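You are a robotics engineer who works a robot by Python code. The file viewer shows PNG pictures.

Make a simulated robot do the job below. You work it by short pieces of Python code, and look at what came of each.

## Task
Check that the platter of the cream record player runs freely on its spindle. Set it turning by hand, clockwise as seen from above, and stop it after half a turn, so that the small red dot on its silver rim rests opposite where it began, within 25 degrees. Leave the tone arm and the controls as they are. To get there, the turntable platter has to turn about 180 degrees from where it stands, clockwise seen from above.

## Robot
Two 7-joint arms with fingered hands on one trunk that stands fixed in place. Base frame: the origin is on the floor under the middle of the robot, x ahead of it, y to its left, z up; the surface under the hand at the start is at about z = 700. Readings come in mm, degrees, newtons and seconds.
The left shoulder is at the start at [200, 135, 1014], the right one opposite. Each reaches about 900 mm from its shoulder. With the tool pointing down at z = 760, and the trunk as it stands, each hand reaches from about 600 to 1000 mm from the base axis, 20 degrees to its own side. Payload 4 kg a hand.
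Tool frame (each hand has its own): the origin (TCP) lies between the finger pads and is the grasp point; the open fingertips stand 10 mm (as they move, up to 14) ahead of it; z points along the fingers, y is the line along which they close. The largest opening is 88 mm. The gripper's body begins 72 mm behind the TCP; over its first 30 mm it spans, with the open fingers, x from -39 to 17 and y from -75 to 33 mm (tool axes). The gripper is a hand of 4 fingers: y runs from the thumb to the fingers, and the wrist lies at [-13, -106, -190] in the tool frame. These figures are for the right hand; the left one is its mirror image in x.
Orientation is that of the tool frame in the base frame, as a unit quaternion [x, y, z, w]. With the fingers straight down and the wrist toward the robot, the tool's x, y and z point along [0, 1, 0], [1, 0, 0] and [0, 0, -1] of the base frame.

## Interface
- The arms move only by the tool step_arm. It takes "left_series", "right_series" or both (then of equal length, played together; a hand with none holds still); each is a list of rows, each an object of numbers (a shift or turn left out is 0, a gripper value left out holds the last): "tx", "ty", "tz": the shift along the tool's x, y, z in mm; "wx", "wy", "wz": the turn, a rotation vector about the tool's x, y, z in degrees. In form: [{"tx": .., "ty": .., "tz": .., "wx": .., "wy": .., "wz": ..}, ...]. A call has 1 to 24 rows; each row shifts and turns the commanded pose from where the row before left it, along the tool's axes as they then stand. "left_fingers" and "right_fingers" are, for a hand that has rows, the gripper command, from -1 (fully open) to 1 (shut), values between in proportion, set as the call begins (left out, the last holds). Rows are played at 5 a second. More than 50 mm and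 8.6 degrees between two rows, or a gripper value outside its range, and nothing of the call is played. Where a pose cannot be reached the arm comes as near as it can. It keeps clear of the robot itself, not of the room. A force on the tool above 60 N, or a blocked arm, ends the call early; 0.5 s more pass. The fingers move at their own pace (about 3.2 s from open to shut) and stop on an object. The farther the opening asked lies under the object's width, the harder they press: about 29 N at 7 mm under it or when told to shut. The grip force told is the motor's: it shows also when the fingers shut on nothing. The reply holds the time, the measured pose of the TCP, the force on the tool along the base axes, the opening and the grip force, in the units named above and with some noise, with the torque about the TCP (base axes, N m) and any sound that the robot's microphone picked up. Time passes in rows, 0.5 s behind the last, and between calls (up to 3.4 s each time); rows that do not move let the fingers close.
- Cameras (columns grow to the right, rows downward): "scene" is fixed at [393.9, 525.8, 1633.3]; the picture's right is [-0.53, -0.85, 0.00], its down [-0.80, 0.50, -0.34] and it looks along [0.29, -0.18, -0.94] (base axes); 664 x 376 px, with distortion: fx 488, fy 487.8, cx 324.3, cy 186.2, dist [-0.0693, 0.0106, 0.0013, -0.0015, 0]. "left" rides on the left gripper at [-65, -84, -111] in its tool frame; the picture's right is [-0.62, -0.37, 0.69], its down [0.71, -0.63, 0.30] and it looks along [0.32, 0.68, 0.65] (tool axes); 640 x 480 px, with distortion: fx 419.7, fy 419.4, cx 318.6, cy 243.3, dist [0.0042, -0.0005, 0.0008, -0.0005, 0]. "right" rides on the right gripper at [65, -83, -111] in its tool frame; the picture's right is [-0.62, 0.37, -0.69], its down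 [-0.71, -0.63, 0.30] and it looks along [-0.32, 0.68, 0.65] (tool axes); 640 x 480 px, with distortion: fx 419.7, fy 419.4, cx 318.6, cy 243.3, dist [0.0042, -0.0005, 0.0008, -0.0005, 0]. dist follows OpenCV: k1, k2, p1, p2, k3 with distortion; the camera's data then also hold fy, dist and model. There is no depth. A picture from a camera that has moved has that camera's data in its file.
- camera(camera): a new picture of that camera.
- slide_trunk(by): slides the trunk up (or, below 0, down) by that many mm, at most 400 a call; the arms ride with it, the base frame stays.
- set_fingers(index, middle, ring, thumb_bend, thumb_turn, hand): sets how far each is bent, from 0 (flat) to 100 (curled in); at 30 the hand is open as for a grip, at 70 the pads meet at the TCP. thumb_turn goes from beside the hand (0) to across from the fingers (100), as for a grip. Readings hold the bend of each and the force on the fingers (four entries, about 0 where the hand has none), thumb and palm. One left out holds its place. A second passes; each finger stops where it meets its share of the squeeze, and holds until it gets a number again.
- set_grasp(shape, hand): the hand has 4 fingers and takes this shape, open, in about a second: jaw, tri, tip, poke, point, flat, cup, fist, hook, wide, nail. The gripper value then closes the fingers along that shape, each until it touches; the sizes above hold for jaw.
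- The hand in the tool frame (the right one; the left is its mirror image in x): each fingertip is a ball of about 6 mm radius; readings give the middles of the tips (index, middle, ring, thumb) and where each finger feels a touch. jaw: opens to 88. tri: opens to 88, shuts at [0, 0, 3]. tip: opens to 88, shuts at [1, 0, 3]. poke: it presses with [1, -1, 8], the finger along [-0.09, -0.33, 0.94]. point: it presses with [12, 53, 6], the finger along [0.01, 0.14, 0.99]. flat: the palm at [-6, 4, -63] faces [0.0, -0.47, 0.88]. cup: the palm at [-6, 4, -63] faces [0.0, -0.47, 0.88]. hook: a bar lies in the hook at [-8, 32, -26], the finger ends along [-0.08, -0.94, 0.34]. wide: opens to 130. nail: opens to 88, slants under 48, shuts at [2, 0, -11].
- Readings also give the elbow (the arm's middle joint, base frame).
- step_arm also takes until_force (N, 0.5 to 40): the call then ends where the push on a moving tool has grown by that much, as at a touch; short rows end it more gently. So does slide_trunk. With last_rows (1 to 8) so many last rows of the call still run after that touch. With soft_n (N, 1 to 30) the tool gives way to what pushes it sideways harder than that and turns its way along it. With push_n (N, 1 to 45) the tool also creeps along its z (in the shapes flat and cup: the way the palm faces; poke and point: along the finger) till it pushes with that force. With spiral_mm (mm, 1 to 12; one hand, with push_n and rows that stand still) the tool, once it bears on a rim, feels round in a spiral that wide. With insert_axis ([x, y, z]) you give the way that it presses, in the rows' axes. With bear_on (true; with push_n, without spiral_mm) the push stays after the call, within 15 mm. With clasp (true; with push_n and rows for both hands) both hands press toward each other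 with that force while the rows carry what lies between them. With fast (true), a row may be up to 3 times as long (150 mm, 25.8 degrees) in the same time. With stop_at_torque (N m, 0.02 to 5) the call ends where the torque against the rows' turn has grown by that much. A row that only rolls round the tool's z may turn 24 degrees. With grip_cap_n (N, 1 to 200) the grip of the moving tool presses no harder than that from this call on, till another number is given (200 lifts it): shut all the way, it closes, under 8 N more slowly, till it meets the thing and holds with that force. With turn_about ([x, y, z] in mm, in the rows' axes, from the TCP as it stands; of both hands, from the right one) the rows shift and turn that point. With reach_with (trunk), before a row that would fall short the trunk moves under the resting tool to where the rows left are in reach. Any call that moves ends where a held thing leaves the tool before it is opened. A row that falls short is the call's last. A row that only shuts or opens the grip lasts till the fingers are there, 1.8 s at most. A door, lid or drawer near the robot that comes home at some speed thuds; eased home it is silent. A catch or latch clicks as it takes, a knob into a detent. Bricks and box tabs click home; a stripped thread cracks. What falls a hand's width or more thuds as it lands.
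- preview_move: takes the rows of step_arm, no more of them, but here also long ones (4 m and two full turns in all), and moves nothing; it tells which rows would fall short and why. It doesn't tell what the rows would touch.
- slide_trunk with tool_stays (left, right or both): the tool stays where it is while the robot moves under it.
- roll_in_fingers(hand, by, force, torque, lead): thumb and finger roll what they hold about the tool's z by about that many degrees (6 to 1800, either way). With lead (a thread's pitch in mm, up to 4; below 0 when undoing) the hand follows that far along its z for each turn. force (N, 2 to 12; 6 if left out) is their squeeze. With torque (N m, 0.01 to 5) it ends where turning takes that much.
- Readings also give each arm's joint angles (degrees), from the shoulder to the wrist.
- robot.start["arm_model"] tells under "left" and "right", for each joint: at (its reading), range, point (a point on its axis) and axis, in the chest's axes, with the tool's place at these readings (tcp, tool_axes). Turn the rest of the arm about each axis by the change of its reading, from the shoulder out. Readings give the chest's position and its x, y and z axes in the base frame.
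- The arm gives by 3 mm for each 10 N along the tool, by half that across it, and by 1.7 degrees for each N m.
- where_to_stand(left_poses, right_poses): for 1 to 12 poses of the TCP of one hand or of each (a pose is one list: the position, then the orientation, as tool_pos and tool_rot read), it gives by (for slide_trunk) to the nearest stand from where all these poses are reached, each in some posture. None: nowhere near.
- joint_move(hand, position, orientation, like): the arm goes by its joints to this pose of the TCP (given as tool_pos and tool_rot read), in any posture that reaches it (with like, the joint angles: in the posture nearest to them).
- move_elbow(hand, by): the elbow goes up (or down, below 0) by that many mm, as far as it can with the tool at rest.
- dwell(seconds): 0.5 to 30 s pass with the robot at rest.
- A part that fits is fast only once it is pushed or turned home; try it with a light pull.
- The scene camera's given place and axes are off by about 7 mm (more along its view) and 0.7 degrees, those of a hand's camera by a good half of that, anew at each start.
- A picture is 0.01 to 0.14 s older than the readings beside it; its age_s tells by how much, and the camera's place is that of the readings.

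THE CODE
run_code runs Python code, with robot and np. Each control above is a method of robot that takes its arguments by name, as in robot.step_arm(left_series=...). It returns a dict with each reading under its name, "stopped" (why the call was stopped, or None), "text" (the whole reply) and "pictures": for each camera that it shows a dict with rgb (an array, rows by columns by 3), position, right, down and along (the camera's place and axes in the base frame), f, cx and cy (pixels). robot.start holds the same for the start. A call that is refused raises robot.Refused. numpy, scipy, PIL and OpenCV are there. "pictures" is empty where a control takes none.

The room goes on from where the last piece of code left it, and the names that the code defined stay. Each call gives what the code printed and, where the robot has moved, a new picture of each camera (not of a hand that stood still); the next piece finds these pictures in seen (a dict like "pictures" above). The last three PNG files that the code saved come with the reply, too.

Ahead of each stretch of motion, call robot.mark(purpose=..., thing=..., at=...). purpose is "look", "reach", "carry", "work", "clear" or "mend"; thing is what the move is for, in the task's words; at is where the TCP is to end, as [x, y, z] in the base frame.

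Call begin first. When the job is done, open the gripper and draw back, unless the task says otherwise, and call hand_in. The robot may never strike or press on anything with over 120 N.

Request:
begin()

```text
The code runs in /workdir/runs/start0.
clock: 0.0
left_tool_pos: [419.5, 466.2, 997.7]
left_tool_rot: [0.706, 0.708, -0.001, 0.0]
left_force: [1.0, 0.2, 0.0]
left_torque: [-0.01, 0.01, 0.01]
left_finger_gap: 87.2
left_gripper_force: 0.0
left_shape: jaw
left_bend: [30.0, 30.0, 30.0, 30.0, 97.0]
left_finger forces: [0.1, 0.0, 0.0, 0.0, 0.0, 0.0]
left_fingertips: [[-5.1, 49.9, 1.4], [9.6, 49.7, 3.2], [22.5, 49.9, 0.0], [0.3, -49.6, 1.4]]
left_joint angles: [70.3, 8.7, -1.6, 121.0, 49.4, 49.1, -104.9]
left_elbow: [231.4, 218.7, 1367.8]
right_tool_pos: [625.7, 121.9, 996.8]
right_tool_rot: [0.707, 0.707, 0.001, 0.0]
right_force: [0.2, 0.4, 0.1]
right_torque: [0.01, 0.01, -0.03]
right_finger_gap: 87.7
right_gripper_force: 0.0
right_shape: jaw
right_bend: [30.0, 30.0, 30.0, 30.0, 97.0]
right_finger forces: [0.1, 0.0, 0.0, 0.1, 0.0, 0.0]
right_fingertips: [[5.2, 48.7, 2.0], [-8.9, 50.6, 3.3], [-23.7, 50.3, 0.2], [-0.1, -50.0, 0.6]]
right_joint angles: [-25.8, 14.9, 13.6, 113.0, -52.3, 32.5, 78.3]
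right_elbow: [310.2, -70.3, 1353.2]
trunk travel left (down, up): [-469.0, 301.0]
chest position: [200.6, 0.5, 1014.4]
chest axes: [[1.0, 0.0, -0.0012], [0.0, 1.0, -0.0004], [0.0012, 0.0004, 1.0]]
at 0 s; pictures: scene, right, left
```

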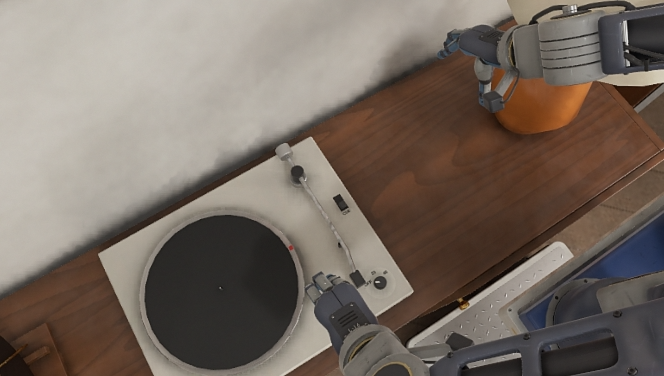

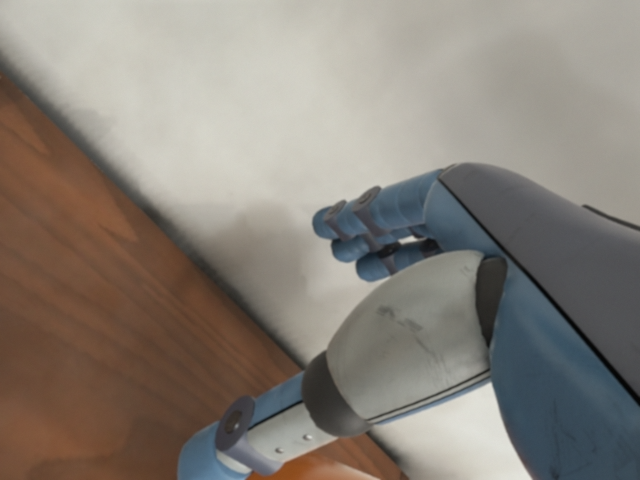

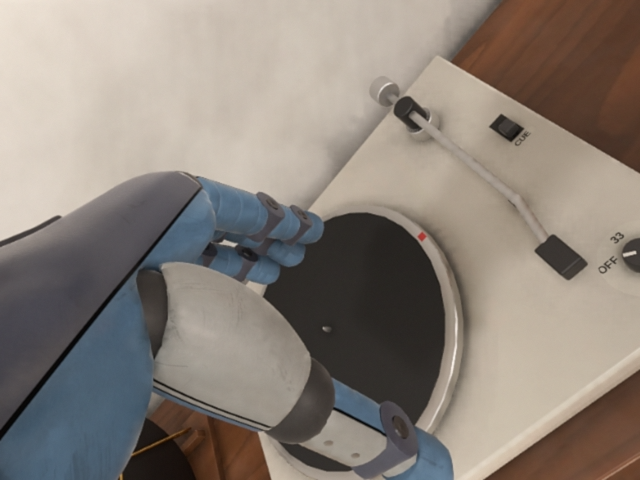

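```python
import cv2, json
from PIL import Image
S=robot.start
print(S.keys())
for k,p in S['pictures'].items():
    print(k,{a:(b if a!='rgb' else b.shape) for a,b in p.items()})
    Image.fromarray(p['rgb']).save(f'start_{k}.png')
print(S['arm_model'])
im=Image.fromarray(S['pictures']['scene']['rgb']).crop((80,120,440,376)).resize((1440,1024),Image.BICUBIC); im.save('a.png')
im=Image.fromarray(S['pictures']['left']['rgb']).crop((220,160,540,480)).resize((1280,1280),Image.BICUBIC); im.save('b.png')
```

```text
dict_keys(['stopped', 'text', 'clock', 'left_tool_pos', 'left_tool_rot', 'left_force', 'left_torque', 'left_finger_gap', 'left_gripper_force', 'left_shape', 'left_bend', 'left_finger forces', 'left_fingertips', 'left_joint angles', 'left_elbow', 'right_tool_pos', 'right_tool_rot', 'right_force', 'right_torque', 'right_finger_gap', 'right_gripper_force', 'right_shape', 'right_bend', 'right_finger forces', 'right_fingertips', 'right_joint angles', 'right_elbow', 'trunk travel left (down, up)', 'chest position', 'chest axes', 'pictures', 'arm_model'])
scene {'position': array([ 393.9,  525.8, 1633.3]), 'right': array([-0.5283, -0.8491,  0.    ]), 'down': array([-0.7983,  0.4967, -0.3406]), 'along': array([ 0.2892, -0.1799, -0.9402]), 'f': 488.0, 'cx': 324.3, 'cy': 186.2, 'fy': 487.8, 'dist': array([-0.0693,  0.0106,  0.0013, -0.0015,  0.    ]), 'model': 'radial', 'age_s': 0.034, 'rgb': (376, 664, 3)}
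right {'position': array([ 544. ,  185.6, 1108.6]), 'right': array([ 0.3693, -0.6187,  0.6934]), 'down': array([-0.6305, -0.715 , -0.3022]), 'along': array([ 0.6827, -0.3255, -0.6541]), 'f': 419.7, 'cx': 318.6, 'cy': 243.3, 'fy': 419.4, 'dist': array([ 0.0042, -0.0005,  0.0008, -0.0005,  0.    ]), 'model': 'radial', 'age_s': 0.035, 'rgb': (480, 640, 3)}
left {'position': array([ 336.7,  399.5, 1109.6]), 'right': array([-0.3691, -0.6193, -0.6929]), 'down': array([-0.6311,  0.7144, -0.3024]), 'along': array([ 0.6823,  0.3257, -0.6545]), 'f': 419.7, 'cx': 318.6, 'cy': 243.3, 'fy': 419.4, 'dist': array([ 0.0042, -0.0005,  0.0008, -0.0005,  0.    ]), 'model': 'radial', 'age_s': 0.04, 'rgb': (480, 640, 3)}
{'left': {'at': [70.26, 8.75, -1.57, 120.95, 49.43, 49.15, -104.88], 'range': [[-124.0, 124.0], [-84.0, 118.0], [-147.0, 147.0], [2.0, 147.0], [-164.0, 164.0], [-115.0, 115.0], [-172.0, 172.0]], 'point': [[-1.0, 134.6, -149.4], [-1.2, 134.6, 0.6], [4.3, 150.0, 107.4], [28.3, 220.8, 351.2], [60.2, 318.1, 314.5], [112.0, 477.2, 175.8], [154.1, 477.3, 119.9]], 'axis': [[-0.0012, -0.0004, 1.0], [-0.9412, 0.3377, -0.0009], [-0.0502, -0.1428, -0.9885], [-0.9501, 0.3121, 0.0032], [-0.2383, -0.7321, 0.6381], [-0.771, -0.257, -0.5827], [-0.6026, -0.0017, 0.798]], 'slides': [False, False, False, False, False, False, False], 'tcp': [218.1, 464.9, -13.9], 'tool_axes': [[-0.0012, 1.0, 0.0012], [1.0, 0.0012, 0.001], [0.001, 0.0012, -1.0]]}, 'right': {'at': [-25.76, 14.87, 13.55, 113.04, -52.3, 32.53, 78.32], 'range': [[-124.0, 124.0], [-84.0, 118.0], [-147.0, 147.0], [2.0, 147.0], [-164.0, 164.0], [-115.0, 115.0], [-172.0, 172.0]], 'point': [[-1.0, -135.4, -149.5], [-1.2, -135.4, 0.5], [23.7, -123.4, 105.0], [109.3, -72.5, 339.7], [188.7, -5.8, 307.0], [318.1, 108.6, 175.1], [360.3, 108.6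, 119.2]], 'axis': [[0.0012, 0.0004, -1.0], [-0.4347, 0.9006, -0.0001], [0.2299, 0.1111, 0.9668], [-0.6266, 0.7771, 0.0597], [0.5952, 0.5266, -0.6069], [-0.7812, 0.2024, -0.5906], [0.6031, 0.0001, -0.7977]], 'slides': [False, False, False, False, False, False, False], 'tcp': [424.3, 121.2, -14.6], 'tool_axes': [[-0.0001, 1.0, 0.0], [1.0, 0.0001, 0.0016], [0.0016, 0.0, -1.0]]}}
at 0 s; pictures: start_left.png, a.png, b.png
```

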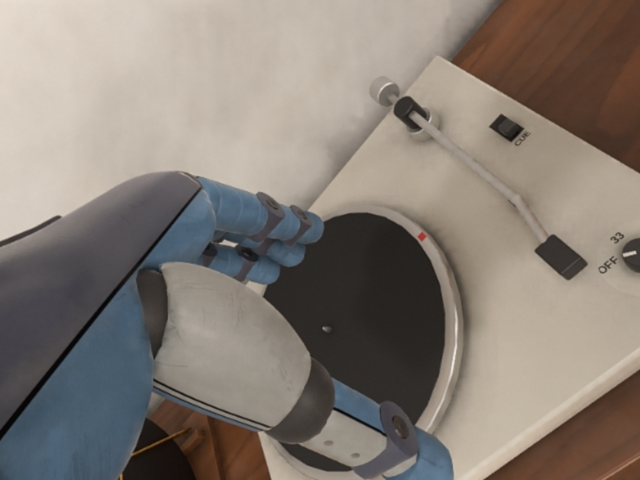

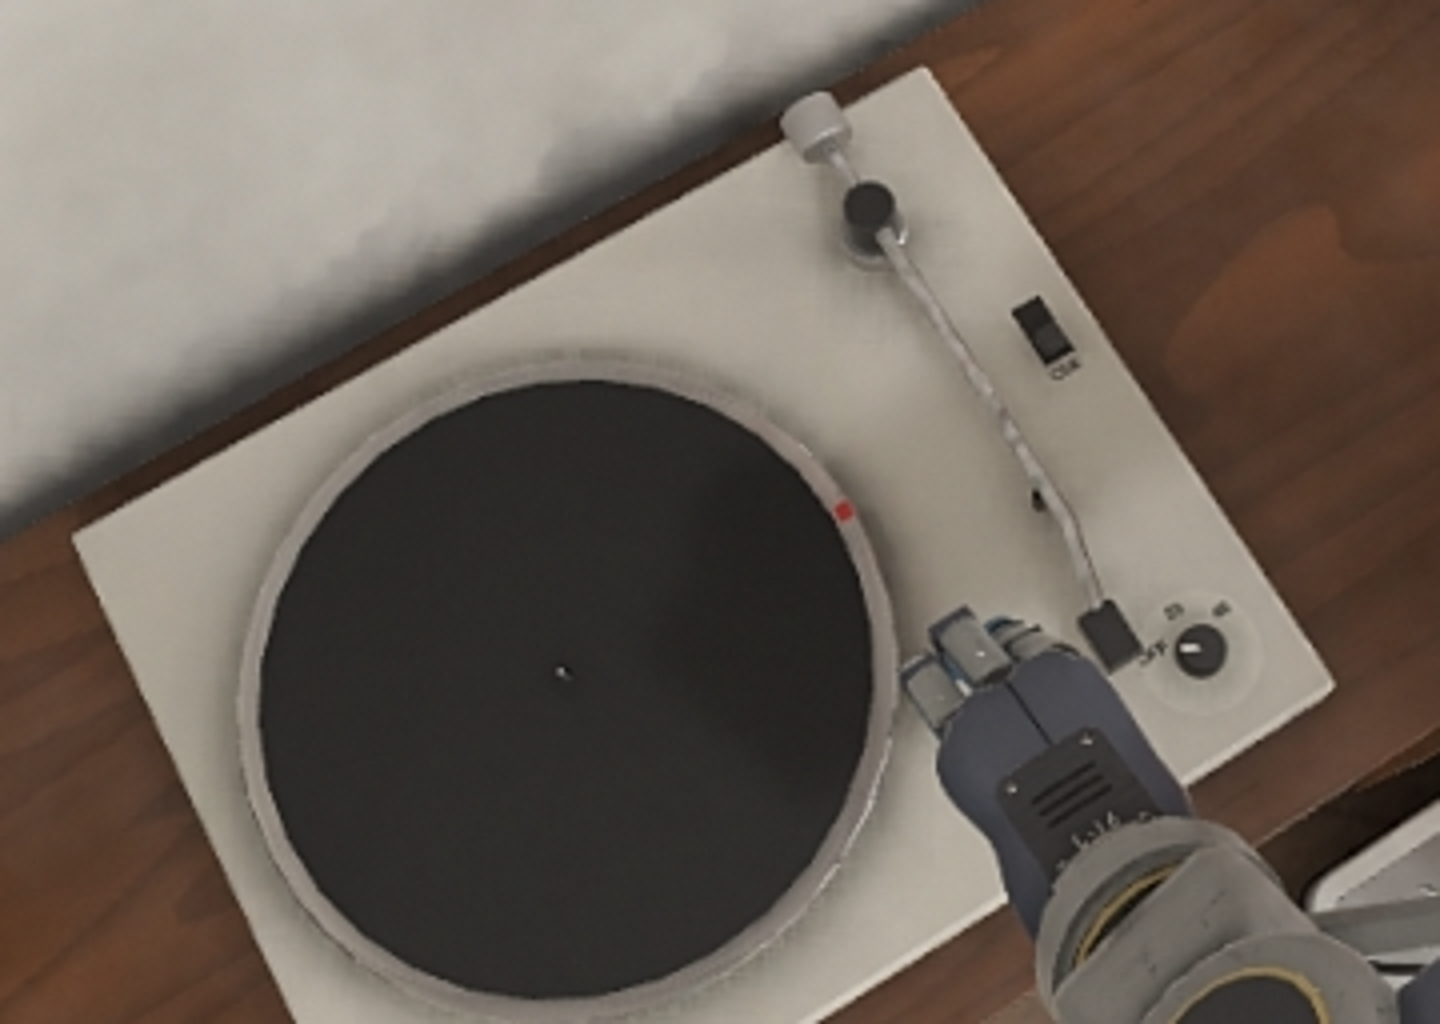

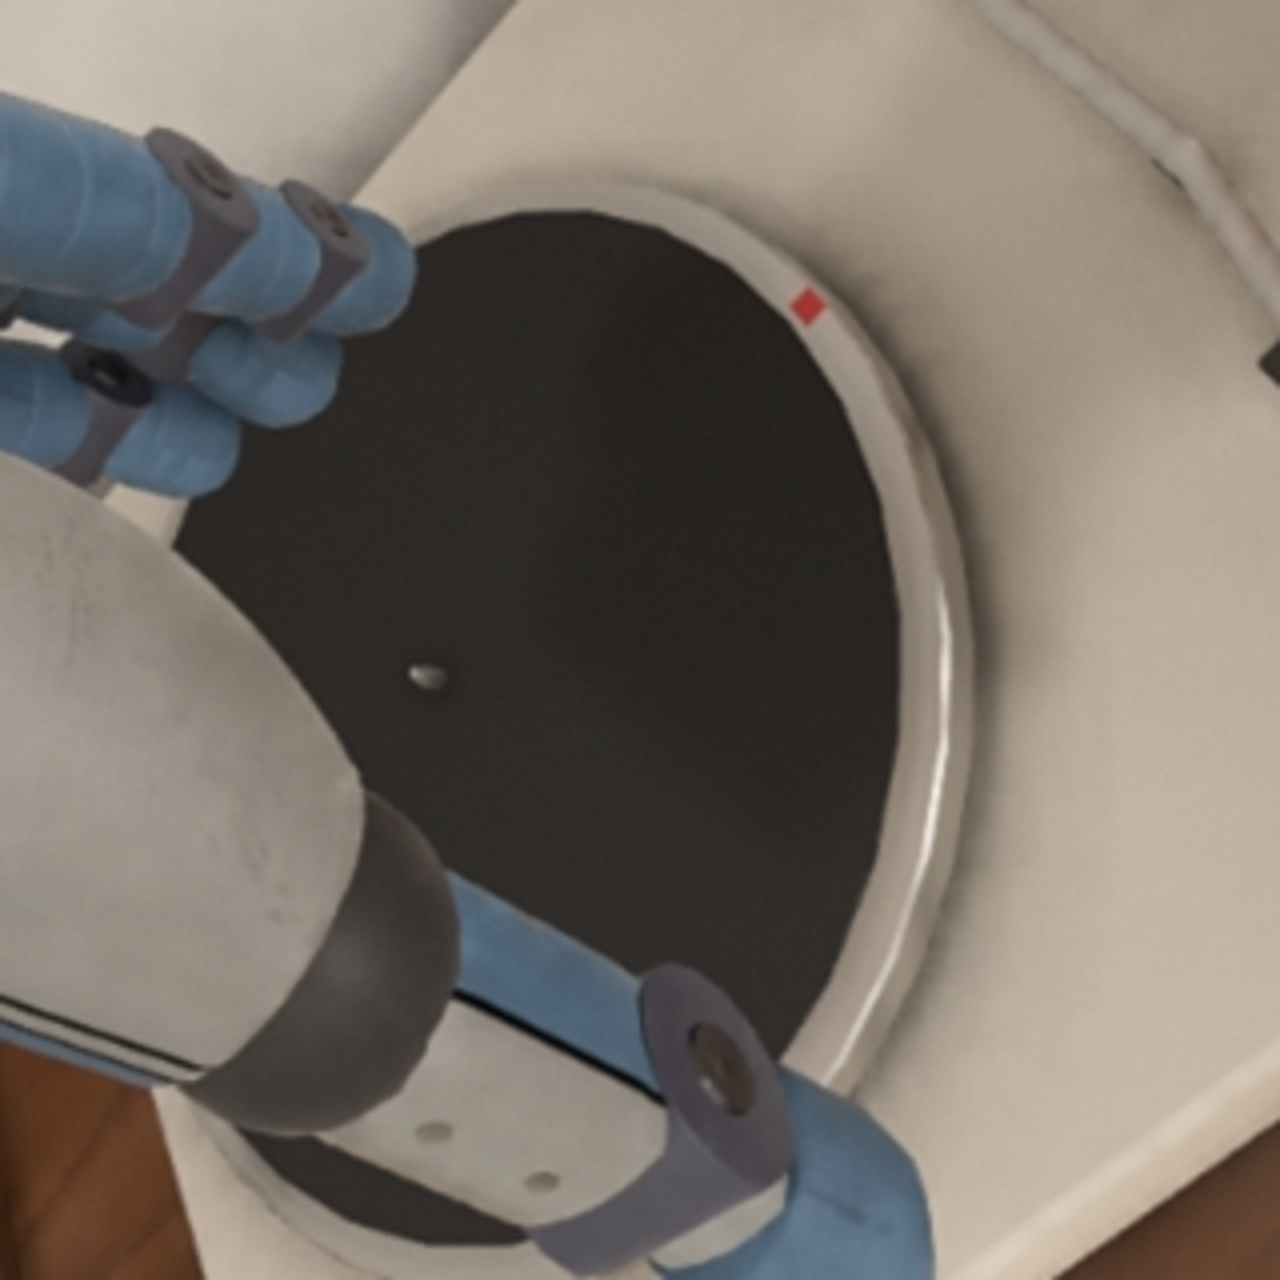

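```python
from scipy.spatial.transform import Rotation as R
from scipy.optimize import least_squares
def Kof(p): return np.array([[p['f'],0,p['cx']],[0,p.get('fy',p['f']),p['cy']],[0,0,1.]])
def ray(p,uv):
    uv=np.array(uv,float).reshape(-1,1,2)
    n=cv2.undistortPoints(uv,Kof(p),np.array(p['dist'])).reshape(-1,2)
    d=n[:,:1]*p['right']+n[:,1:]*p['down']+p['along']
    return d/np.linalg.norm(d,axis=1,keepdims=True)
def onz(p,uv,z):
    d=ray(p,uv); t=(z-p['position'][2])/d[:,2]
    return p['position']+d*t[:,None]
def proj(p,X):
    X=np.array(X,float).reshape(-1,3)-p['position']
    c=np.stack([X@p['right'],X@p['down'],X@p['along']],1)
    return cv2.projectPoints(c,np.zeros(3),np.zeros(3),Kof(p),np.array(p['dist']))[0].reshape(-1,2)
def tri(obs):
    A=np.zeros((3,3));b=np.zeros(3)
    for p,uv in obs:
        d=ray(p,uv)[0];M=np.eye(3)-np.outer(d,d);A+=M;b+=M@p['position']
    X=np.linalg.solve(A,b)
    return X,[np.linalg.norm(np.cross(X-p['position'],ray(p,uv)[0])) for p,uv in obs]
ps=S['pictures']['scene'];pl=S['pictures']['left']
def sa(x,y): return (80+(x+.5)/4-.5,120+(y+.5)/4-.5)
def lb(x,y): return (220+(x+.5)/4-.5,160+(y+.5)/4-.5)
np.set_printoptions(precision=1,suppress=True)
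print('dot',tri([(ps,sa(844,511)),(pl,lb(808,306))]))
print('spindle',tri([(ps,sa(561,672)),(pl,lb(420,675))]))
print('corner',tri([(ps,sa(925,67)),(pl,(438,56))]))
print('pivot',tri([(ps,sa(869,205)),(pl,(404,107))]))
print('head',tri([(ps,sa(1111,635)),(pl,(561,257))]))
print('cue',tri([(ps,sa(1043,330)),(pl,(507,127))]))
def matedge(p,seed,thr=75):
    g=cv2.cvtColor(p['rgb'],cv2.COLOR_RGB2GRAY)
    g=cv2.resize(g,None,fx=4,fy=4,interpolation=cv2.INTER_CUBIC)
    m=(g<thr).astype(np.uint8)
    n,l=cv2.connectedComponents(m)
    m=(l==l[seed[1]*4,seed[0]*4]).astype(np.uint8)
    c=max(cv2.findContours(m,cv2.RETR_EXTERNAL,cv2.CHAIN_APPROX_NONE)[0],key=len).reshape(-1,2)
    return (c+.5)/4-.5
def fitc(P):
    r=least_squares(lambda q:np.hypot(P[:,0]-q[0],P[:,1]-q[1])-q[2],[*P[:,:2].mean(0),130],loss='cauchy',f_scale=1.)
    return r.x,np.median(abs(r.fun))
es=matedge(ps,(200,290),85); el=matedge(pl,(380,300),85)
el2=el[((el[:,0]>330)&(el[:,1]<300))|((el[:,0]>422))|((el[:,1]>460)&(el[:,0]>285))]
for z in [740,760,770,780,790,800,810]:
    print(z,fitc(onz(ps,es,z)),fitc(onz(pl,el2,z)))
```

```text
dot (array([596.5, 471.2, 754.7]), [np.float64(2.1237810104905446), np.float64(2.123781010490723)])
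spindle (array([595.8, 617. , 767.4]), [np.float64(0.25631085100070383), np.float64(0.25631085100072365)])
corner (array([772.2, 317.9, 745.4]), [np.float64(4.494419851437521), np.float64(4.494419851437558)])
pivot (array([706.3, 388.2, 791.2]), [np.float64(3.693855745992133), np.float64(3.693855745992179)])
head (array([483.7, 398.7, 758.6]), [np.float64(2.2589674398684276), np.float64(2.258967439868375)])
cue (array([624.9, 341.3, 740.9]), [np.float64(4.660742247125244), np.float64(4.660742247125187)])
740 (array([600.2, 618.6, 140. ]), np.float64(0.20671220171573168)) (array([609.4, 628.1, 149. ]), np.float64(0.2614838657349452))
760 (array([595.6, 616.5, 136.9]), np.float64(0.20214777901878733)) (array([594.6, 615.7, 140.9]), np.float64(0.2463791725641613))
770 (array([593.3, 615.5, 135.3]), np.float64(0.1999427145963466)) (array([587.3, 609.5, 136.9]), np.float64(0.23970528768309407))
780 (array([591. , 614.4, 133.8]), np.float64(0.19773469637942753)) (array([579.9, 603.3, 132.8]), np.float64(0.2327609563130011))
790 (array([588.7, 613.4, 132.2]), np.float64(0.19551123304384532)) (array([572.5, 597.1, 128.8]), np.float64(0.22637487581940263))
800 (array([586.4, 612.4, 130.6]), np.float64(0.1932649581585224)) (array([565.1, 591. , 124.8]), np.float64(0.21917150283609743))
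810 (array([584.1, 611.3, 129.1]), np.float64(0.1909996940936196)) (array([557.8, 584.8, 120.8]), np.float64(0.21204766674762254))
at 0 s; pictures: none, as the robot has not moved
```

```python
print('wall foot',onz(ps,[(0,297),(330,117),(430,62)],700))
print('stand',onz(ps,[(45,325),(66,370),(20,360)],700))
C=np.array([595.5,616.5]); rad=100.; a0=-30.
Rt=R.from_quat(S['left_tool_rot'])
tipoff=Rt.apply([-1,-1,8]); print(tipoff)
def onarc(a,z): return np.array([C[0]+rad*np.cos(np.radians(a)),C[1]+rad*np.sin(np.radians(a)),z])
def rows_of(P,Rt):
    out=[]
    for a,b in zip(P[:-1],P[1:]):
        d=Rt.inv().apply(np.array(b)-np.array(a)); out.append(dict(tx=float(d[0]),ty=float(d[1]),tz=float(d[2])))
    return out
P=[np.array(S['left_tool_pos']),onarc(a0,790)-tipoff,onarc(a0,760)-tipoff]+[onarc(a0-15*i,760)-tipoff for i in range(1,13)]+[onarc(a0-180,900)-tipoff]
print(robot.preview_move(left_series=rows_of(P,Rt))['text'])
```

```text
wall foot [[819.  999.5 700. ]
 [808.8 253.2 700. ]
 [808.6 -14.2 700. ]]
stand [[ 723.   941.4  700. ]
 [ 626.9  937.5  700. ]
 [ 688.1 1006.6  700. ]]
[-1. -1. -8.]
every row is in reach
left fingertips at the last pose, as now bent (base frame): [[559.0, 662.0, 908.0], [560.0, 676.0, 907.0], [560.0, 690.0, 910.0], [460.0, 667.0, 909.0]]
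at 0 s; pictures: scene
```

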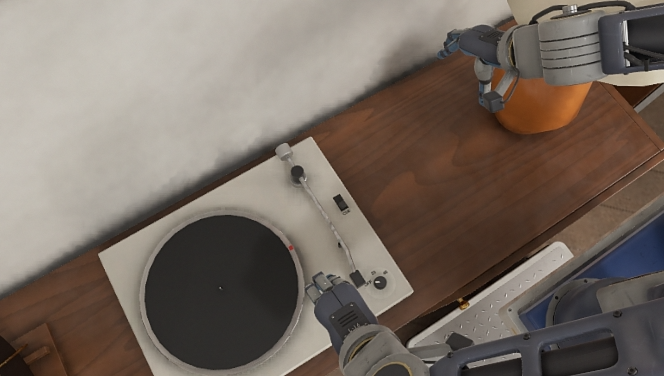

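```python
def ease(n):
    t=np.linspace(0,1,n+1); return t*t*(3-2*t)
goal=onarc(a0,785)-tipoff
robot.mark(purpose="reach",thing="turntable platter",at=[float(v) for v in onarc(a0,760)-tipoff])
r=robot.set_grasp(shape="poke",hand="left")
print(r['left_fingertips'],r['left_bend'])
p0=np.array(r['left_tool_pos'])
P=[p0+(goal-p0)*s for s in ease(13)]
r=robot.step_arm(left_series=rows_of(P,Rt))
print(r['text'])
```

```text
[[-1.0, 5.2, 3.0], [8.0, -3.1, -36.3], [20.5, -6.0, -41.6], [-9.7, 1.6, -30.6]] [66.0, 91.0, 92.0, 100.0, 91.0]
clock: 5.4
left_tool_pos: [683.2, 566.1, 795.4]
left_tool_rot: [0.706, 0.708, -0.001, 0.0]
left_force: [-0.2, -0.3, -0.1]
left_torque: [0.01, 0.04, -0.02]
left_finger_gap: 0.2
left_gripper_force: 0.1
left_shape: poke
left_bend: [71.0, 93.0, 95.0, 100.0, 100.0]
left_finger forces: [0.0, 0.0, 0.0, 0.0, 0.0, 0.1]
left_fingertips: [[-2.3, 1.0, 2.9], [7.3, -2.9, -38.5], [21.3, -6.5, -46.9], [-4.8, -3.3, -35.1]]
left_joint angles: [50.7, 57.3, 1.8, 75.7, 53.1, 33.1, -92.1]
left_elbow: [408.8, 382.8, 1177.1]
right_tool_pos: [625.4, 122.2, 996.9]
right_tool_rot: [0.707, 0.707, -0.001, 0.0]
right_force: [0.0, 0.6, 0.1]
right_torque: [-0.01, 0.02, 0.0]
right_finger_gap: 87.7
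right_gripper_force: 0.1
right_shape: jaw
right_bend: [30.0, 30.0, 30.0, 30.0, 97.0]
right_finger forces: [0.0, 0.0, 0.1, 0.0, 0.0, 0.0]
right_fingertips: [[5.2, 48.7, 2.0], [-8.9, 50.6, 3.3], [-23.7, 50.3, 0.2], [-0.1, -50.0, 0.6]]
right_joint angles: [-25.8, 14.8, 13.6, 113.1, -52.2, 32.6, 78.3]
right_elbow: [310.4, -68.6, 1352.9]
left joints allow a turn about the tool's z of: [50.0, -60.0]
trunk travel left (down, up): [-469.0, 301.0]
chest position: [200.9, 0.7, 1014.4]
chest axes: [[1.0, 0.0, -0.0014], [0.0, 1.0, -0.0006], [0.0014, 0.0006, 1.0]]
at 5 s; pictures: scene, left
```

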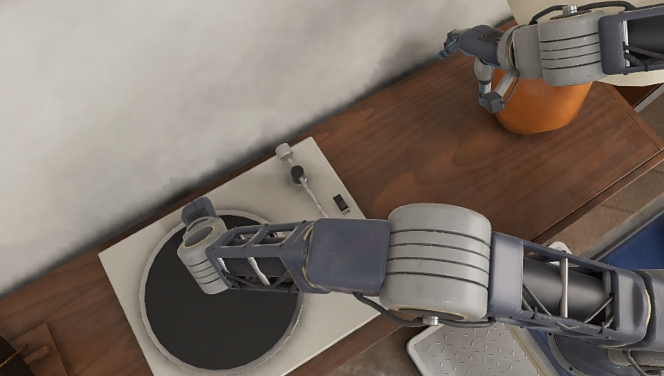

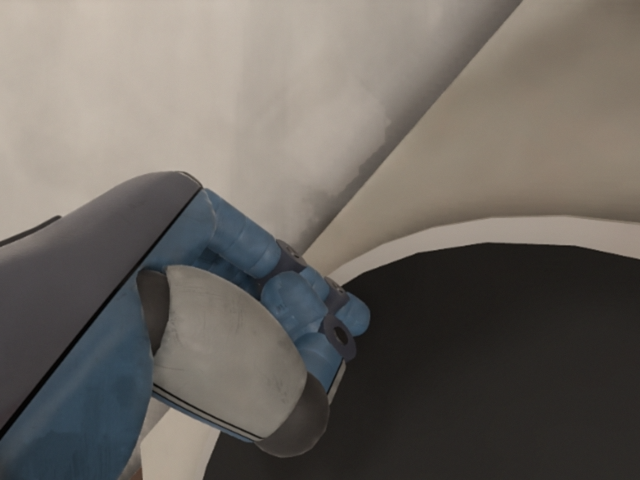

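```python
p2=seen['left']
e2=matedge(p2,(500,380),85)
e2=e2[((e2[:,0]>360)&(e2[:,1]<285)&(e2[:,0]<635))|((e2[:,0]<222)&(e2[:,1]>438)&(e2[:,1]<476))]
for z in [752,756,760,764,768]:
    print(z,fitc(onz(ps,es,z)),fitc(onz(pl,el2,z)),fitc(onz(p2,e2,z)))
def res(q):
    o=[]
    for p,e in [(pl,el2),(p2,e2),(ps,es)]:
        X=onz(p,e[::max(1,len(e)//200)],q[3]); o.append(np.hypot(X[:,0]-q[0],X[:,1]-q[1])-q[2])
    return np.concatenate(o)
f=least_squares(res,[595,616,138,760],loss='soft_l1');print(f.x,np.median(abs(f.fun)))
```

```text
752 (array([597.5, 617.3, 138.2]), np.float64(0.20396871159707075)) (array([600.5, 620.6, 144.1]), np.float64(0.25282932482562614)) (array([486.6, 720. , 288.9]), np.float64(1.2179018674204372))
756 (array([596.5, 616.9, 137.5]), np.float64(0.20302897098795825)) (array([597.6, 618.2, 142.5]), np.float64(0.2496817201589323)) (array([489.5, 714.4, 281.5]), np.float64(1.1894946483155024))
760 (array([595.6, 616.5, 136.9]), np.float64(0.20214777901878733)) (array([594.6, 615.7, 140.9]), np.float64(0.2463791725641613)) (array([492.4, 708.7, 274. ]), np.float64(1.157278846196789))
764 (array([594.7, 616.1, 136.3]), np.float64(0.2012661083867897)) (array([591.7, 613.2, 139.3]), np.float64(0.24344236616268233)) (array([495.3, 703. , 266.6]), np.float64(1.1318188807340164))
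768 (array([593.8, 615.7, 135.7]), np.float64(0.2003839633811424)) (array([588.7, 610.7, 137.7]), np.float64(0.24100954954984388)) (array([498.2, 697.3, 259.2]), np.float64(1.1079473297540687))
[573.9 608.4 128.5 821.8] 5.916402033828071
at 5 s; pictures: none, as the robot has not moved
```

```python
print({a:b for a,b in p2.items() if a!='rgb'})
im=cv2.resize(p2['rgb'],None,fx=2,fy=2,interpolation=cv2.INTER_CUBIC).copy()
for u in e2[::8]: cv2.circle(im,(int(u[0]*2),int(u[1]*2)),1,(0,255,0),-1)
an=np.radians(np.arange(-90,90,3))
for u in proj(p2,np.stack([C[0]+139*np.cos(an),C[1]+139*np.sin(an),an*0+760],1)): cv2.circle(im,(int(u[0]*2),int(u[1]*2)),3,(255,0,0),-1)
Image.fromarray(im).save('a.png')
```

```text
{'position': array([601.1, 500.5, 906.3]), 'right': array([-0.4, -0.6, -0.7]), 'down': array([-0.6,  0.7, -0.3]), 'along': array([ 0.7,  0.3, -0.7]), 'f': 419.7, 'cx': 318.6, 'cy': 243.3, 'fy': 419.4, 'dist': array([ 0., -0.,  0., -0.,  0.]), 'model': 'radial', 'age_s': 0.025}
at 5 s; pictures: a.png
```

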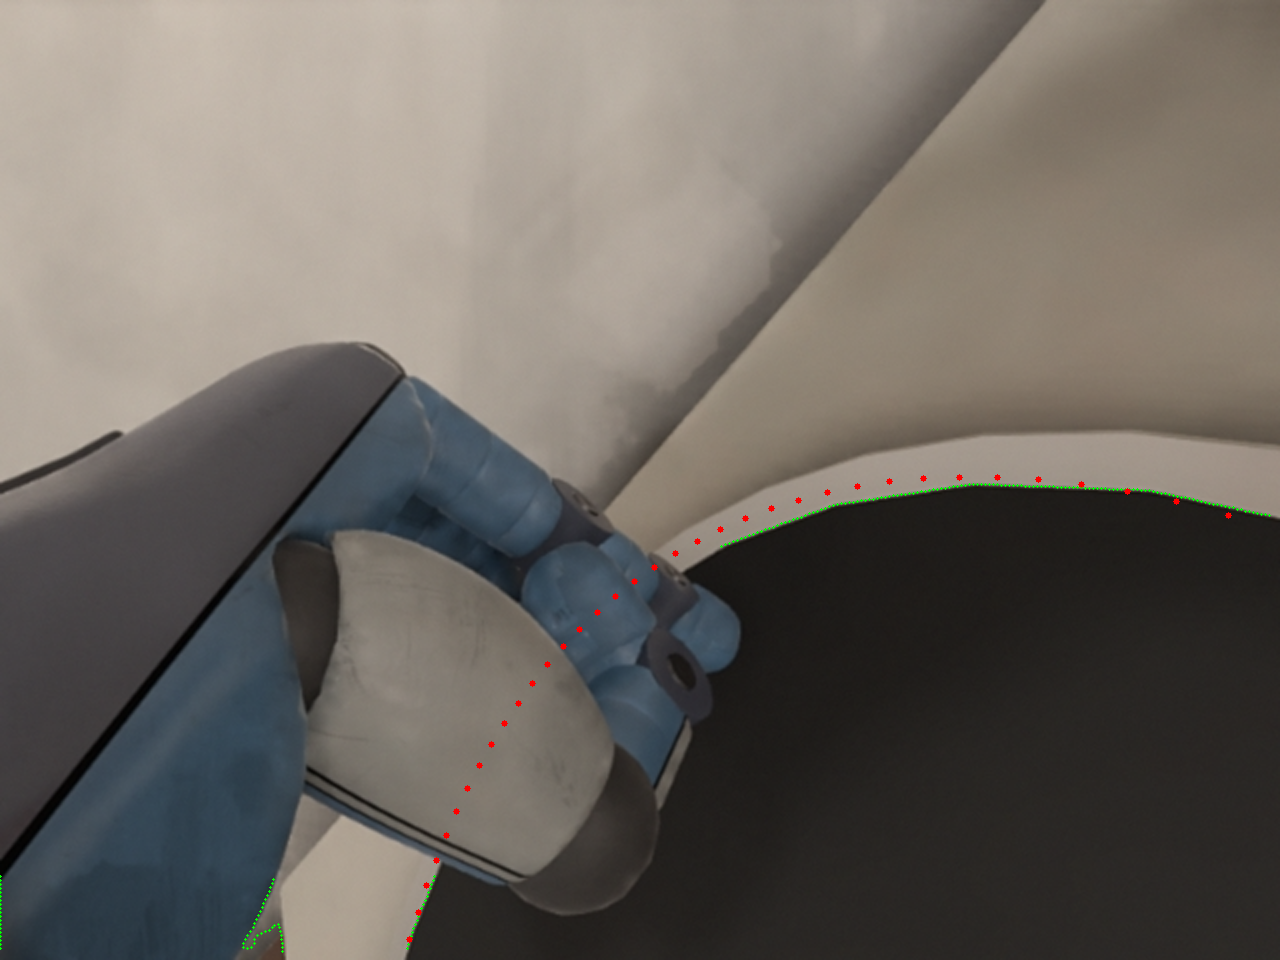

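```python
e2=e2[e2[:,0]>190]
for z in [752,756,760,764,768]: print(z,fitc(onz(p2,e2,z)))
f=least_squares(res,[595,616,138,760],loss='soft_l1');print(f.x,np.median(abs(f.fun)))
r=robot.step_arm(left_series=[dict(tz=5)]*3+[dict(tz=3)]+[dict(tz=1.5)]*14,until_force=2.0)
print(r['text'])
```

```text
752 (array([578.5, 625.5, 158. ]), np.float64(0.19198822282248784))
756 (array([579.1, 622.3, 153.9]), np.float64(0.18713812338960167))
760 (array([579.7, 619. , 149.8]), np.float64(0.18218604304877317))
764 (array([580.3, 615.8, 145.7]), np.float64(0.17714878525377742))
768 (array([580.9, 612.6, 141.6]), np.float64(0.1721862148872333))
[595.2 615.7 138.9 756.3] 1.469336587352501
clock: 6.6
left_tool_pos: [683.5, 566.8, 786.9]
left_tool_rot: [0.706, 0.708, -0.001, 0.0]
left_force: [-0.3, 0.0, -0.2]
left_torque: [0.0, -0.01, -0.02]
left_finger_gap: 0.2
left_gripper_force: 0.0
left_shape: poke
left_bend: [71.0, 93.0, 95.0, 100.0, 100.0]
left_finger forces: [0.1, 0.1, 0.1, 0.0, 0.0, 0.1]
left_fingertips: [[-1.2, -0.3, 3.5], [7.3, -2.9, -38.5], [21.3, -6.5, -46.9], [-4.8, -3.3, -35.1]]
left_joint angles: [51.0, 58.2, 2.4, 75.5, 53.3, 32.4, -92.8]
left_elbow: [402.2, 389.2, 1171.3]
right_tool_pos: [625.4, 122.2, 996.8]
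right_tool_rot: [0.707, 0.707, -0.001, 0.0]
right_force: [0.8, -0.1, -0.1]
right_torque: [-0.01, 0.03, 0.0]
right_finger_gap: 87.7
right_gripper_force: 0.1
right_shape: jaw
right_bend: [30.0, 30.0, 30.0, 30.0, 97.0]
right_finger forces: [0.1, 0.0, 0.1, 0.1, 0.1, 0.1]
right_fingertips: [[5.2, 48.7, 2.0], [-8.9, 50.6, 3.3], [-23.7, 50.3, 0.2], [-0.1, -50.0, 0.6]]
right_joint angles: [-25.8, 14.8, 13.6, 113.1, -52.2, 32.6, 78.2]
right_elbow: [307.9, -70.6, 1351.7]
left joints allow a turn about the tool's z of: [50.0, -60.0]
trunk travel left (down, up): [-469.0, 301.0]
chest position: [200.9, 0.7, 1014.3]
chest axes: [[1.0, 0.0, -0.0014], [0.0, 1.0, -0.0006], [0.0014, 0.0006, 1.0]]
stopped in row 4 (left hand): the force on the tool changed by as much as was asked; the commanded pose now lies on the row's line, as far along as the tool got
at 7 s; pictures: scene, left
```

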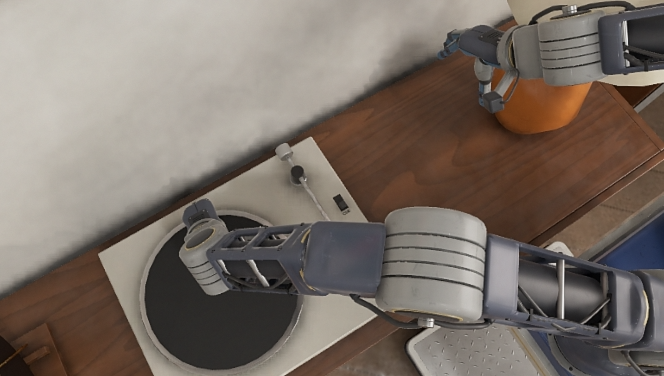

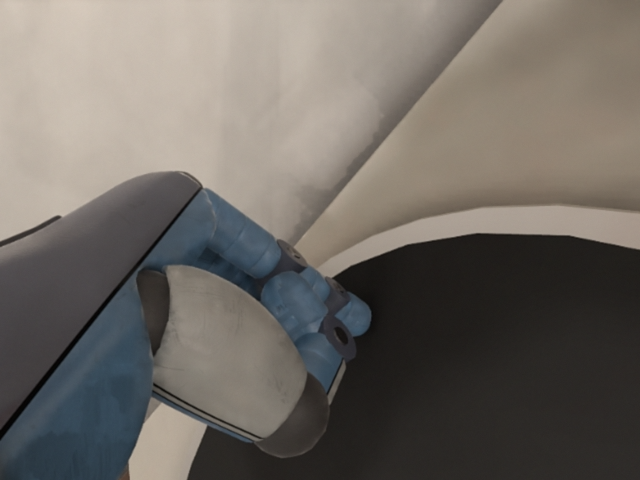

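```python
p3=seen['left']
e3=matedge(p3,(500,380),85)
e3=e3[((e3[:,0]>360)&(e3[:,1]<275)&(e3[:,0]<635))|((e3[:,0]<215)&(e3[:,0]>175)&(e3[:,1]>434)&(e3[:,1]<476))]
for z in [772,775,777,779]: print(z,fitc(onz(pl,el2,z)),fitc(onz(p2,e2,z)),fitc(onz(p3,e3,z)))
print(onz(p2,[(487,242),(575,245),(418,252)],777));print(onz(p3,[(478,234),(570,236),(408,244)],777))
print('spindle',onz(pl,[lb(436,677)],777),'dot',onz(pl,[lb(808,306)],776))
def tips(r): return np.array(r['left_tool_pos'])+R.from_quat(r['left_tool_rot']).apply(r['left_fingertips'])
ims=[]
for p,rr in [(pl,S),(p3,r)]:
    im=cv2.resize(p['rgb'],None,fx=3,fy=3,interpolation=cv2.INTER_CUBIC).copy()
    for X in tips(rr):
        u=proj(p,X)[0]; d=(X-p['position'])@p['along']
        cv2.circle(im,(int(u[0]*3+1),int(u[1]*3+1)),int(6*419.7/d*3),(255,0,0),1)
    ims.append(im[540:1440,660:1440])
Image.fromarray(np.hstack(ims)).save('a.png')
```

```text
772 (array([585.8, 608.3, 136.1]), np.float64(0.23840071838894517)) (array([581.4, 609.3, 137.5]), np.float64(0.16749033827601068)) (array([581.6, 609.6, 137.9]), np.float64(0.1594522989551166))
775 (array([583.6, 606.4, 134.9]), np.float64(0.2364432275444983)) (array([581.9, 606.9, 134.4]), np.float64(0.16395322725064432)) (array([582.1, 607. , 134.6]), np.float64(0.15570926997963852))
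777 (array([582.1, 605.2, 134.1]), np.float64(0.23509687994274486)) (array([582.2, 605.3, 132.4]), np.float64(0.16158801348554164)) (array([582.4, 605.3, 132.4]), np.float64(0.15317430012265731))
779 (array([580.6, 603.9, 133.2]), np.float64(0.23353915061869657)) (array([582.5, 603.7, 130.3]), np.float64(0.15921715204946452)) (array([582.7, 603.5, 130.2]), np.float64(0.15077461978732742))
[[675.5 510.9 777. ]
 [655.6 494.5 777. ]
 [692.3 530.9 777. ]]
[[674.9 510.5 777. ]
 [654.8 494.1 777. ]
 [691.8 530.  777. ]]
spindle [[584.  606.8 777. ]] dot [[582.  465.2 776. ]]
at 7 s; pictures: a.png
```

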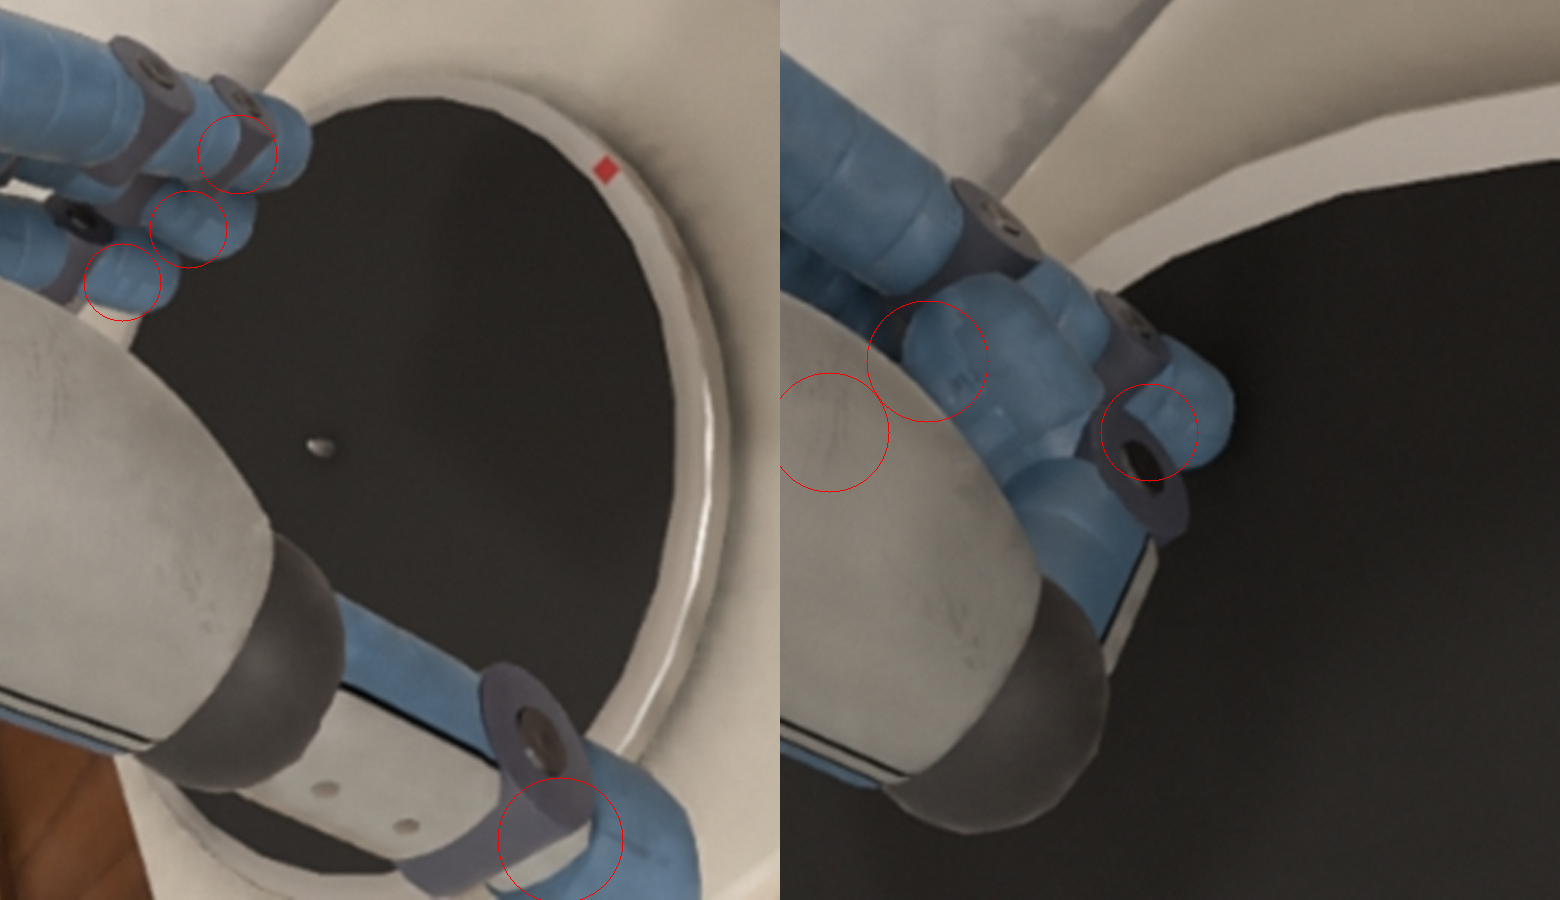

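```python
C=np.array([584.,610.])
t0=tips(r)[0]; v=t0[:2]-C; rad=np.linalg.norm(v); a0=np.degrees(np.arctan2(v[1],v[0])); print(rad,a0)
off=t0-np.array(r['left_tool_pos'])
w=np.array([.15,.4,.65,.85]+[1]*14+[.85,.68,.5,.33,.18,.06]); s=np.r_[0,np.cumsum(w)/w.sum()]
P=[onarc(a0-180*k,t0[2])-off for k in s]
rows=rows_of(P,Rt)
pv=robot.preview_move(left_series=rows)['text'];print(pv)
if pv.startswith('every row'):
    robot.mark(purpose="work",thing="turntable platter",at=[float(x) for x in P[-1]])
    r=robot.step_arm(left_series=[dict(tz=0)]*3,push_n=4,bear_on=True)
    print(r['left_tool_pos'],r['left_force'],r['left_finger forces'],r['stopped'])
    if r['left_force'][2]>2:
        r=robot.step_arm(left_series=rows,push_n=4,bear_on=True)
        print(r['text'])
```

```text
108.68398365306835 -24.115489237459197
every row is in reach
left fingertips at the last pose, as now bent (base frame): [[485.0, 654.0, 784.0], [482.0, 664.0, 826.0], [479.0, 677.0, 834.0], [482.0, 651.0, 822.0]]
[684.1, 567.0, 785.9] [0.5, -1.0, 3.1] [2.7, 0.1, 0.1, 0.0, 0.0, 0.0] None
clock: 12.9
left_tool_pos: [485.4, 657.7, 786.8]
left_tool_rot: [0.706, 0.708, -0.001, 0.0]
left_force: [-0.1, 0.5, 4.7]
left_still pressing with: 4
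left_torque: [-0.04, -0.03, 0.04]
left_finger_gap: 0.2
left_gripper_force: 0.1
left_shape: poke
left_bend: [71.0, 93.0, 95.0, 100.0, 100.0]
left_finger forces: [5.1, 0.0, 0.0, 0.0, 0.1, 0.0]
left_fingertips: [[-2.1, 0.0, 1.5], [7.3, -2.9, -38.5], [21.3, -6.5, -46.9], [-4.8, -3.3, -35.1]]
left_touch: [[-3.9, 3.4, 8.6], -, -, -]
left_joint angles: [76.0, 55.9, 7.3, 81.4, 47.5, 41.0, -108.7]
left_elbow: [284.1, 445.6, 1187.1]
right_tool_pos: [625.5, 122.2, 996.8]
right_tool_rot: [0.707, 0.707, -0.001, 0.0]
right_force: [0.4, 0.2, 0.5]
right_torque: [-0.01, 0.02, 0.01]
right_finger_gap: 87.7
right_gripper_force: 0.0
right_shape: jaw
right_bend: [30.0, 30.0, 30.0, 30.0, 97.0]
right_finger forces: [0.1, 0.0, 0.0, 0.0, 0.0, 0.0]
right_fingertips: [[5.2, 48.7, 2.0], [-8.9, 50.6, 3.3], [-23.7, 50.3, 0.2], [-0.1, -50.0, 0.6]]
right_joint angles: [-25.8, 14.9, 13.6, 113.0, -52.2, 32.6, 78.2]
right_elbow: [310.9, -70.9, 1351.6]
left joints allow a turn about the tool's z of: [70.0, -210.0]
trunk travel left (down, up): [-469.0, 301.0]
chest position: [200.5, 0.7, 1014.4]
chest axes: [[1.0, 0.0, -0.0011], [0.0, 1.0, -0.0006], [0.0011, 0.0006, 1.0]]
at 13 s; pictures: scene, left
```

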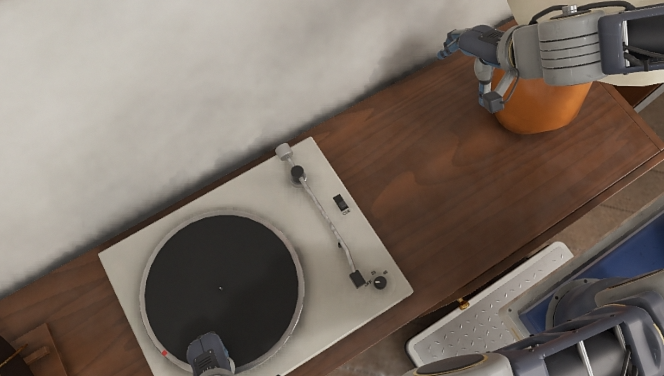

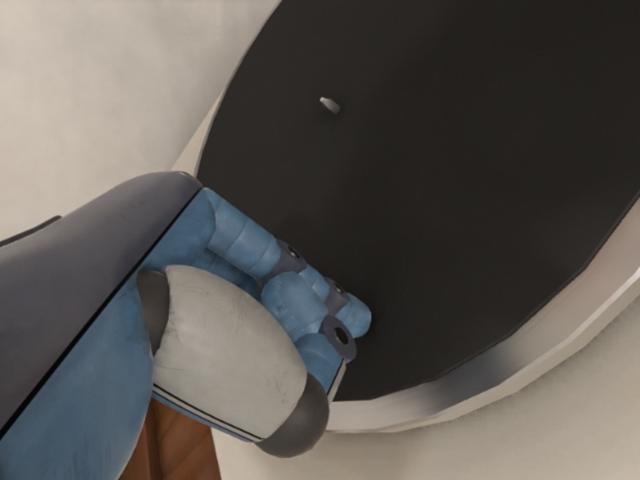

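```python
def dotang(p):
    a=p['rgb'].astype(int)
    m=(a[...,0]-a[...,1]>55)&(a[...,0]-a[...,2]>55)&(abs(a[...,1]-a[...,2])<20)
    ys,xs=np.nonzero(m); X=onz(p,np.stack([xs,ys],1),777)
    k=abs(np.hypot(X[:,0]-cs[0],X[:,1]-cs[1])-140)<12
    x=X[k].mean(0); return np.degrees(np.arctan2(x[1]-cs[1],x[0]-cs[0])),k.sum(),xs[k].mean(),ys[k].mean()
cs=fitc(onz(ps,es,777))[0]
d0=dotang(ps);d1=dotang(seen['scene']);print(d0,d1,(d0[0]-d1[0])%360)
print('spindle',onz(seen['left'],[(336,109)],777))
Image.fromarray(seen['scene']['rgb']).crop((80,120,440,376)).resize((1440,1024),Image.BICUBIC).save('a.png')
```

```text
(np.float64(-90.4672528199338), np.int64(13), np.float64(290.38461538461536), np.float64(247.3846153846154)) (np.float64(108.63010913854619), np.int64(19), np.float64(164.10526315789474), np.float64(352.57894736842104)) 160.90263804152
spindle [[581.4 607.4 777. ]]
at 13 s; pictures: a.png
```

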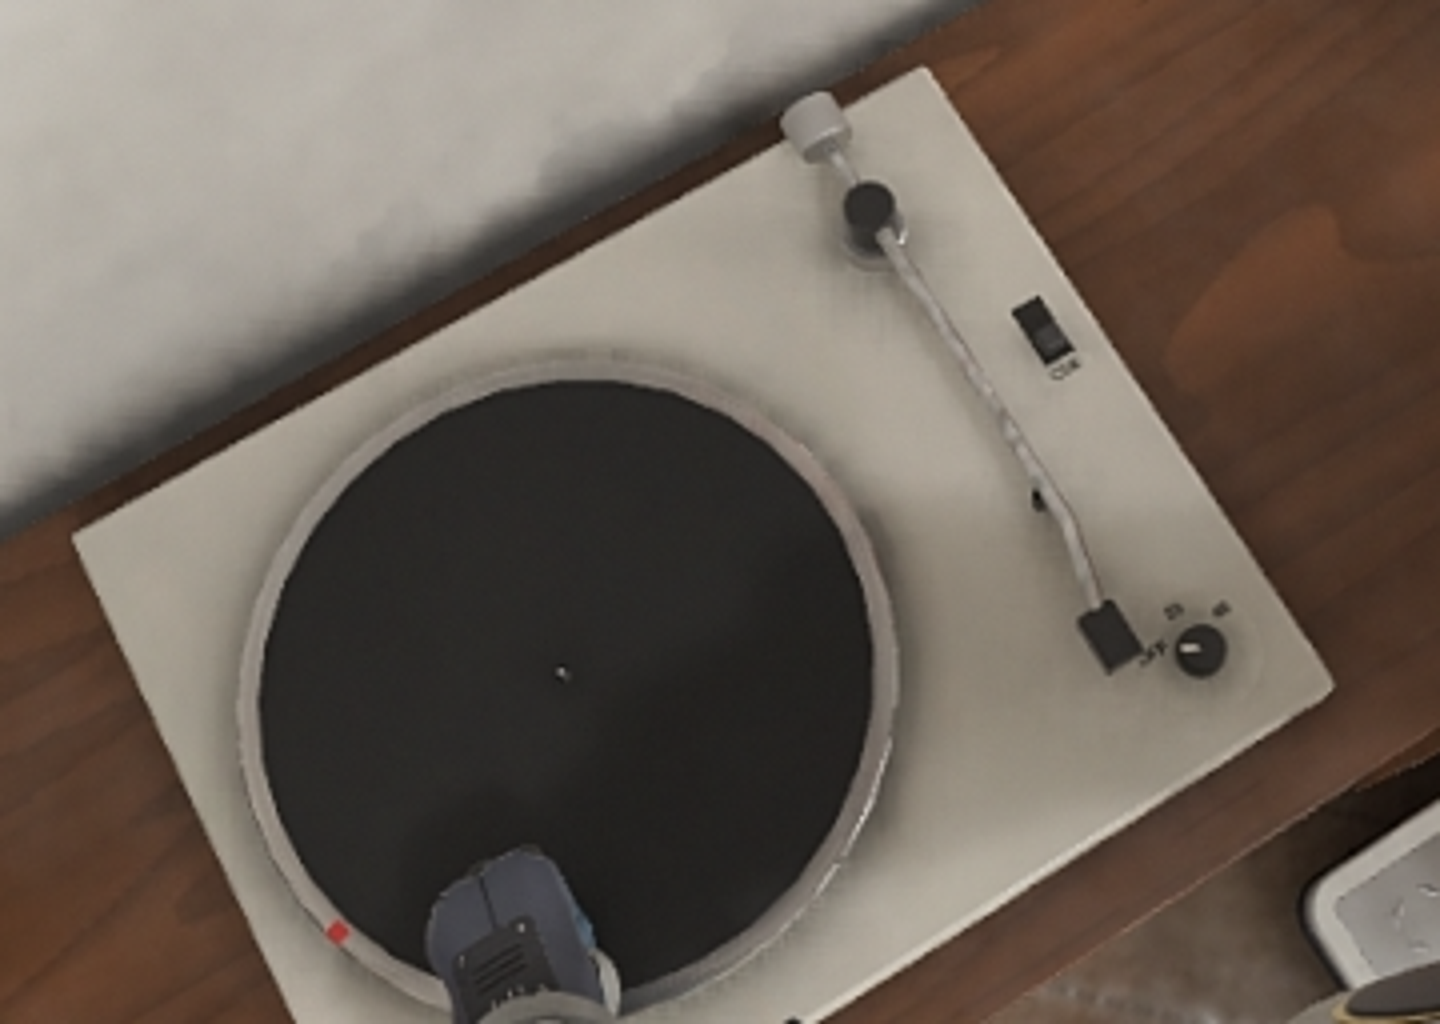

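```python
t0=tips(r)[0]; v=t0[:2]-C; rad=np.linalg.norm(v); a1=np.degrees(np.arctan2(v[1],v[0]))
off=t0-np.array(r['left_tool_pos'])
P=[onarc(a1-20*k,t0[2])-off for k in ease(7)]
robot.mark(purpose="work",thing="turntable platter",at=[float(x) for x in P[-1]])
r=robot.step_arm(left_series=rows_of(P,Rt),push_n=4,bear_on=True)
print(r['left_tool_pos'],r['left_force'],r['stopped'])
d1=dotang(robot.camera(camera='scene')['pictures']['scene']);print(d1,(d0[0]-d1[0])%360)
```

```text
[506.0, 688.4, 788.4] [-1.6, 2.1, 7.4] None
(np.float64(87.52368622860962), np.int64(18), np.float64(147.5), np.float64(328.22222222222223)) 182.00906095145658
at 15 s; pictures: scene, left
```

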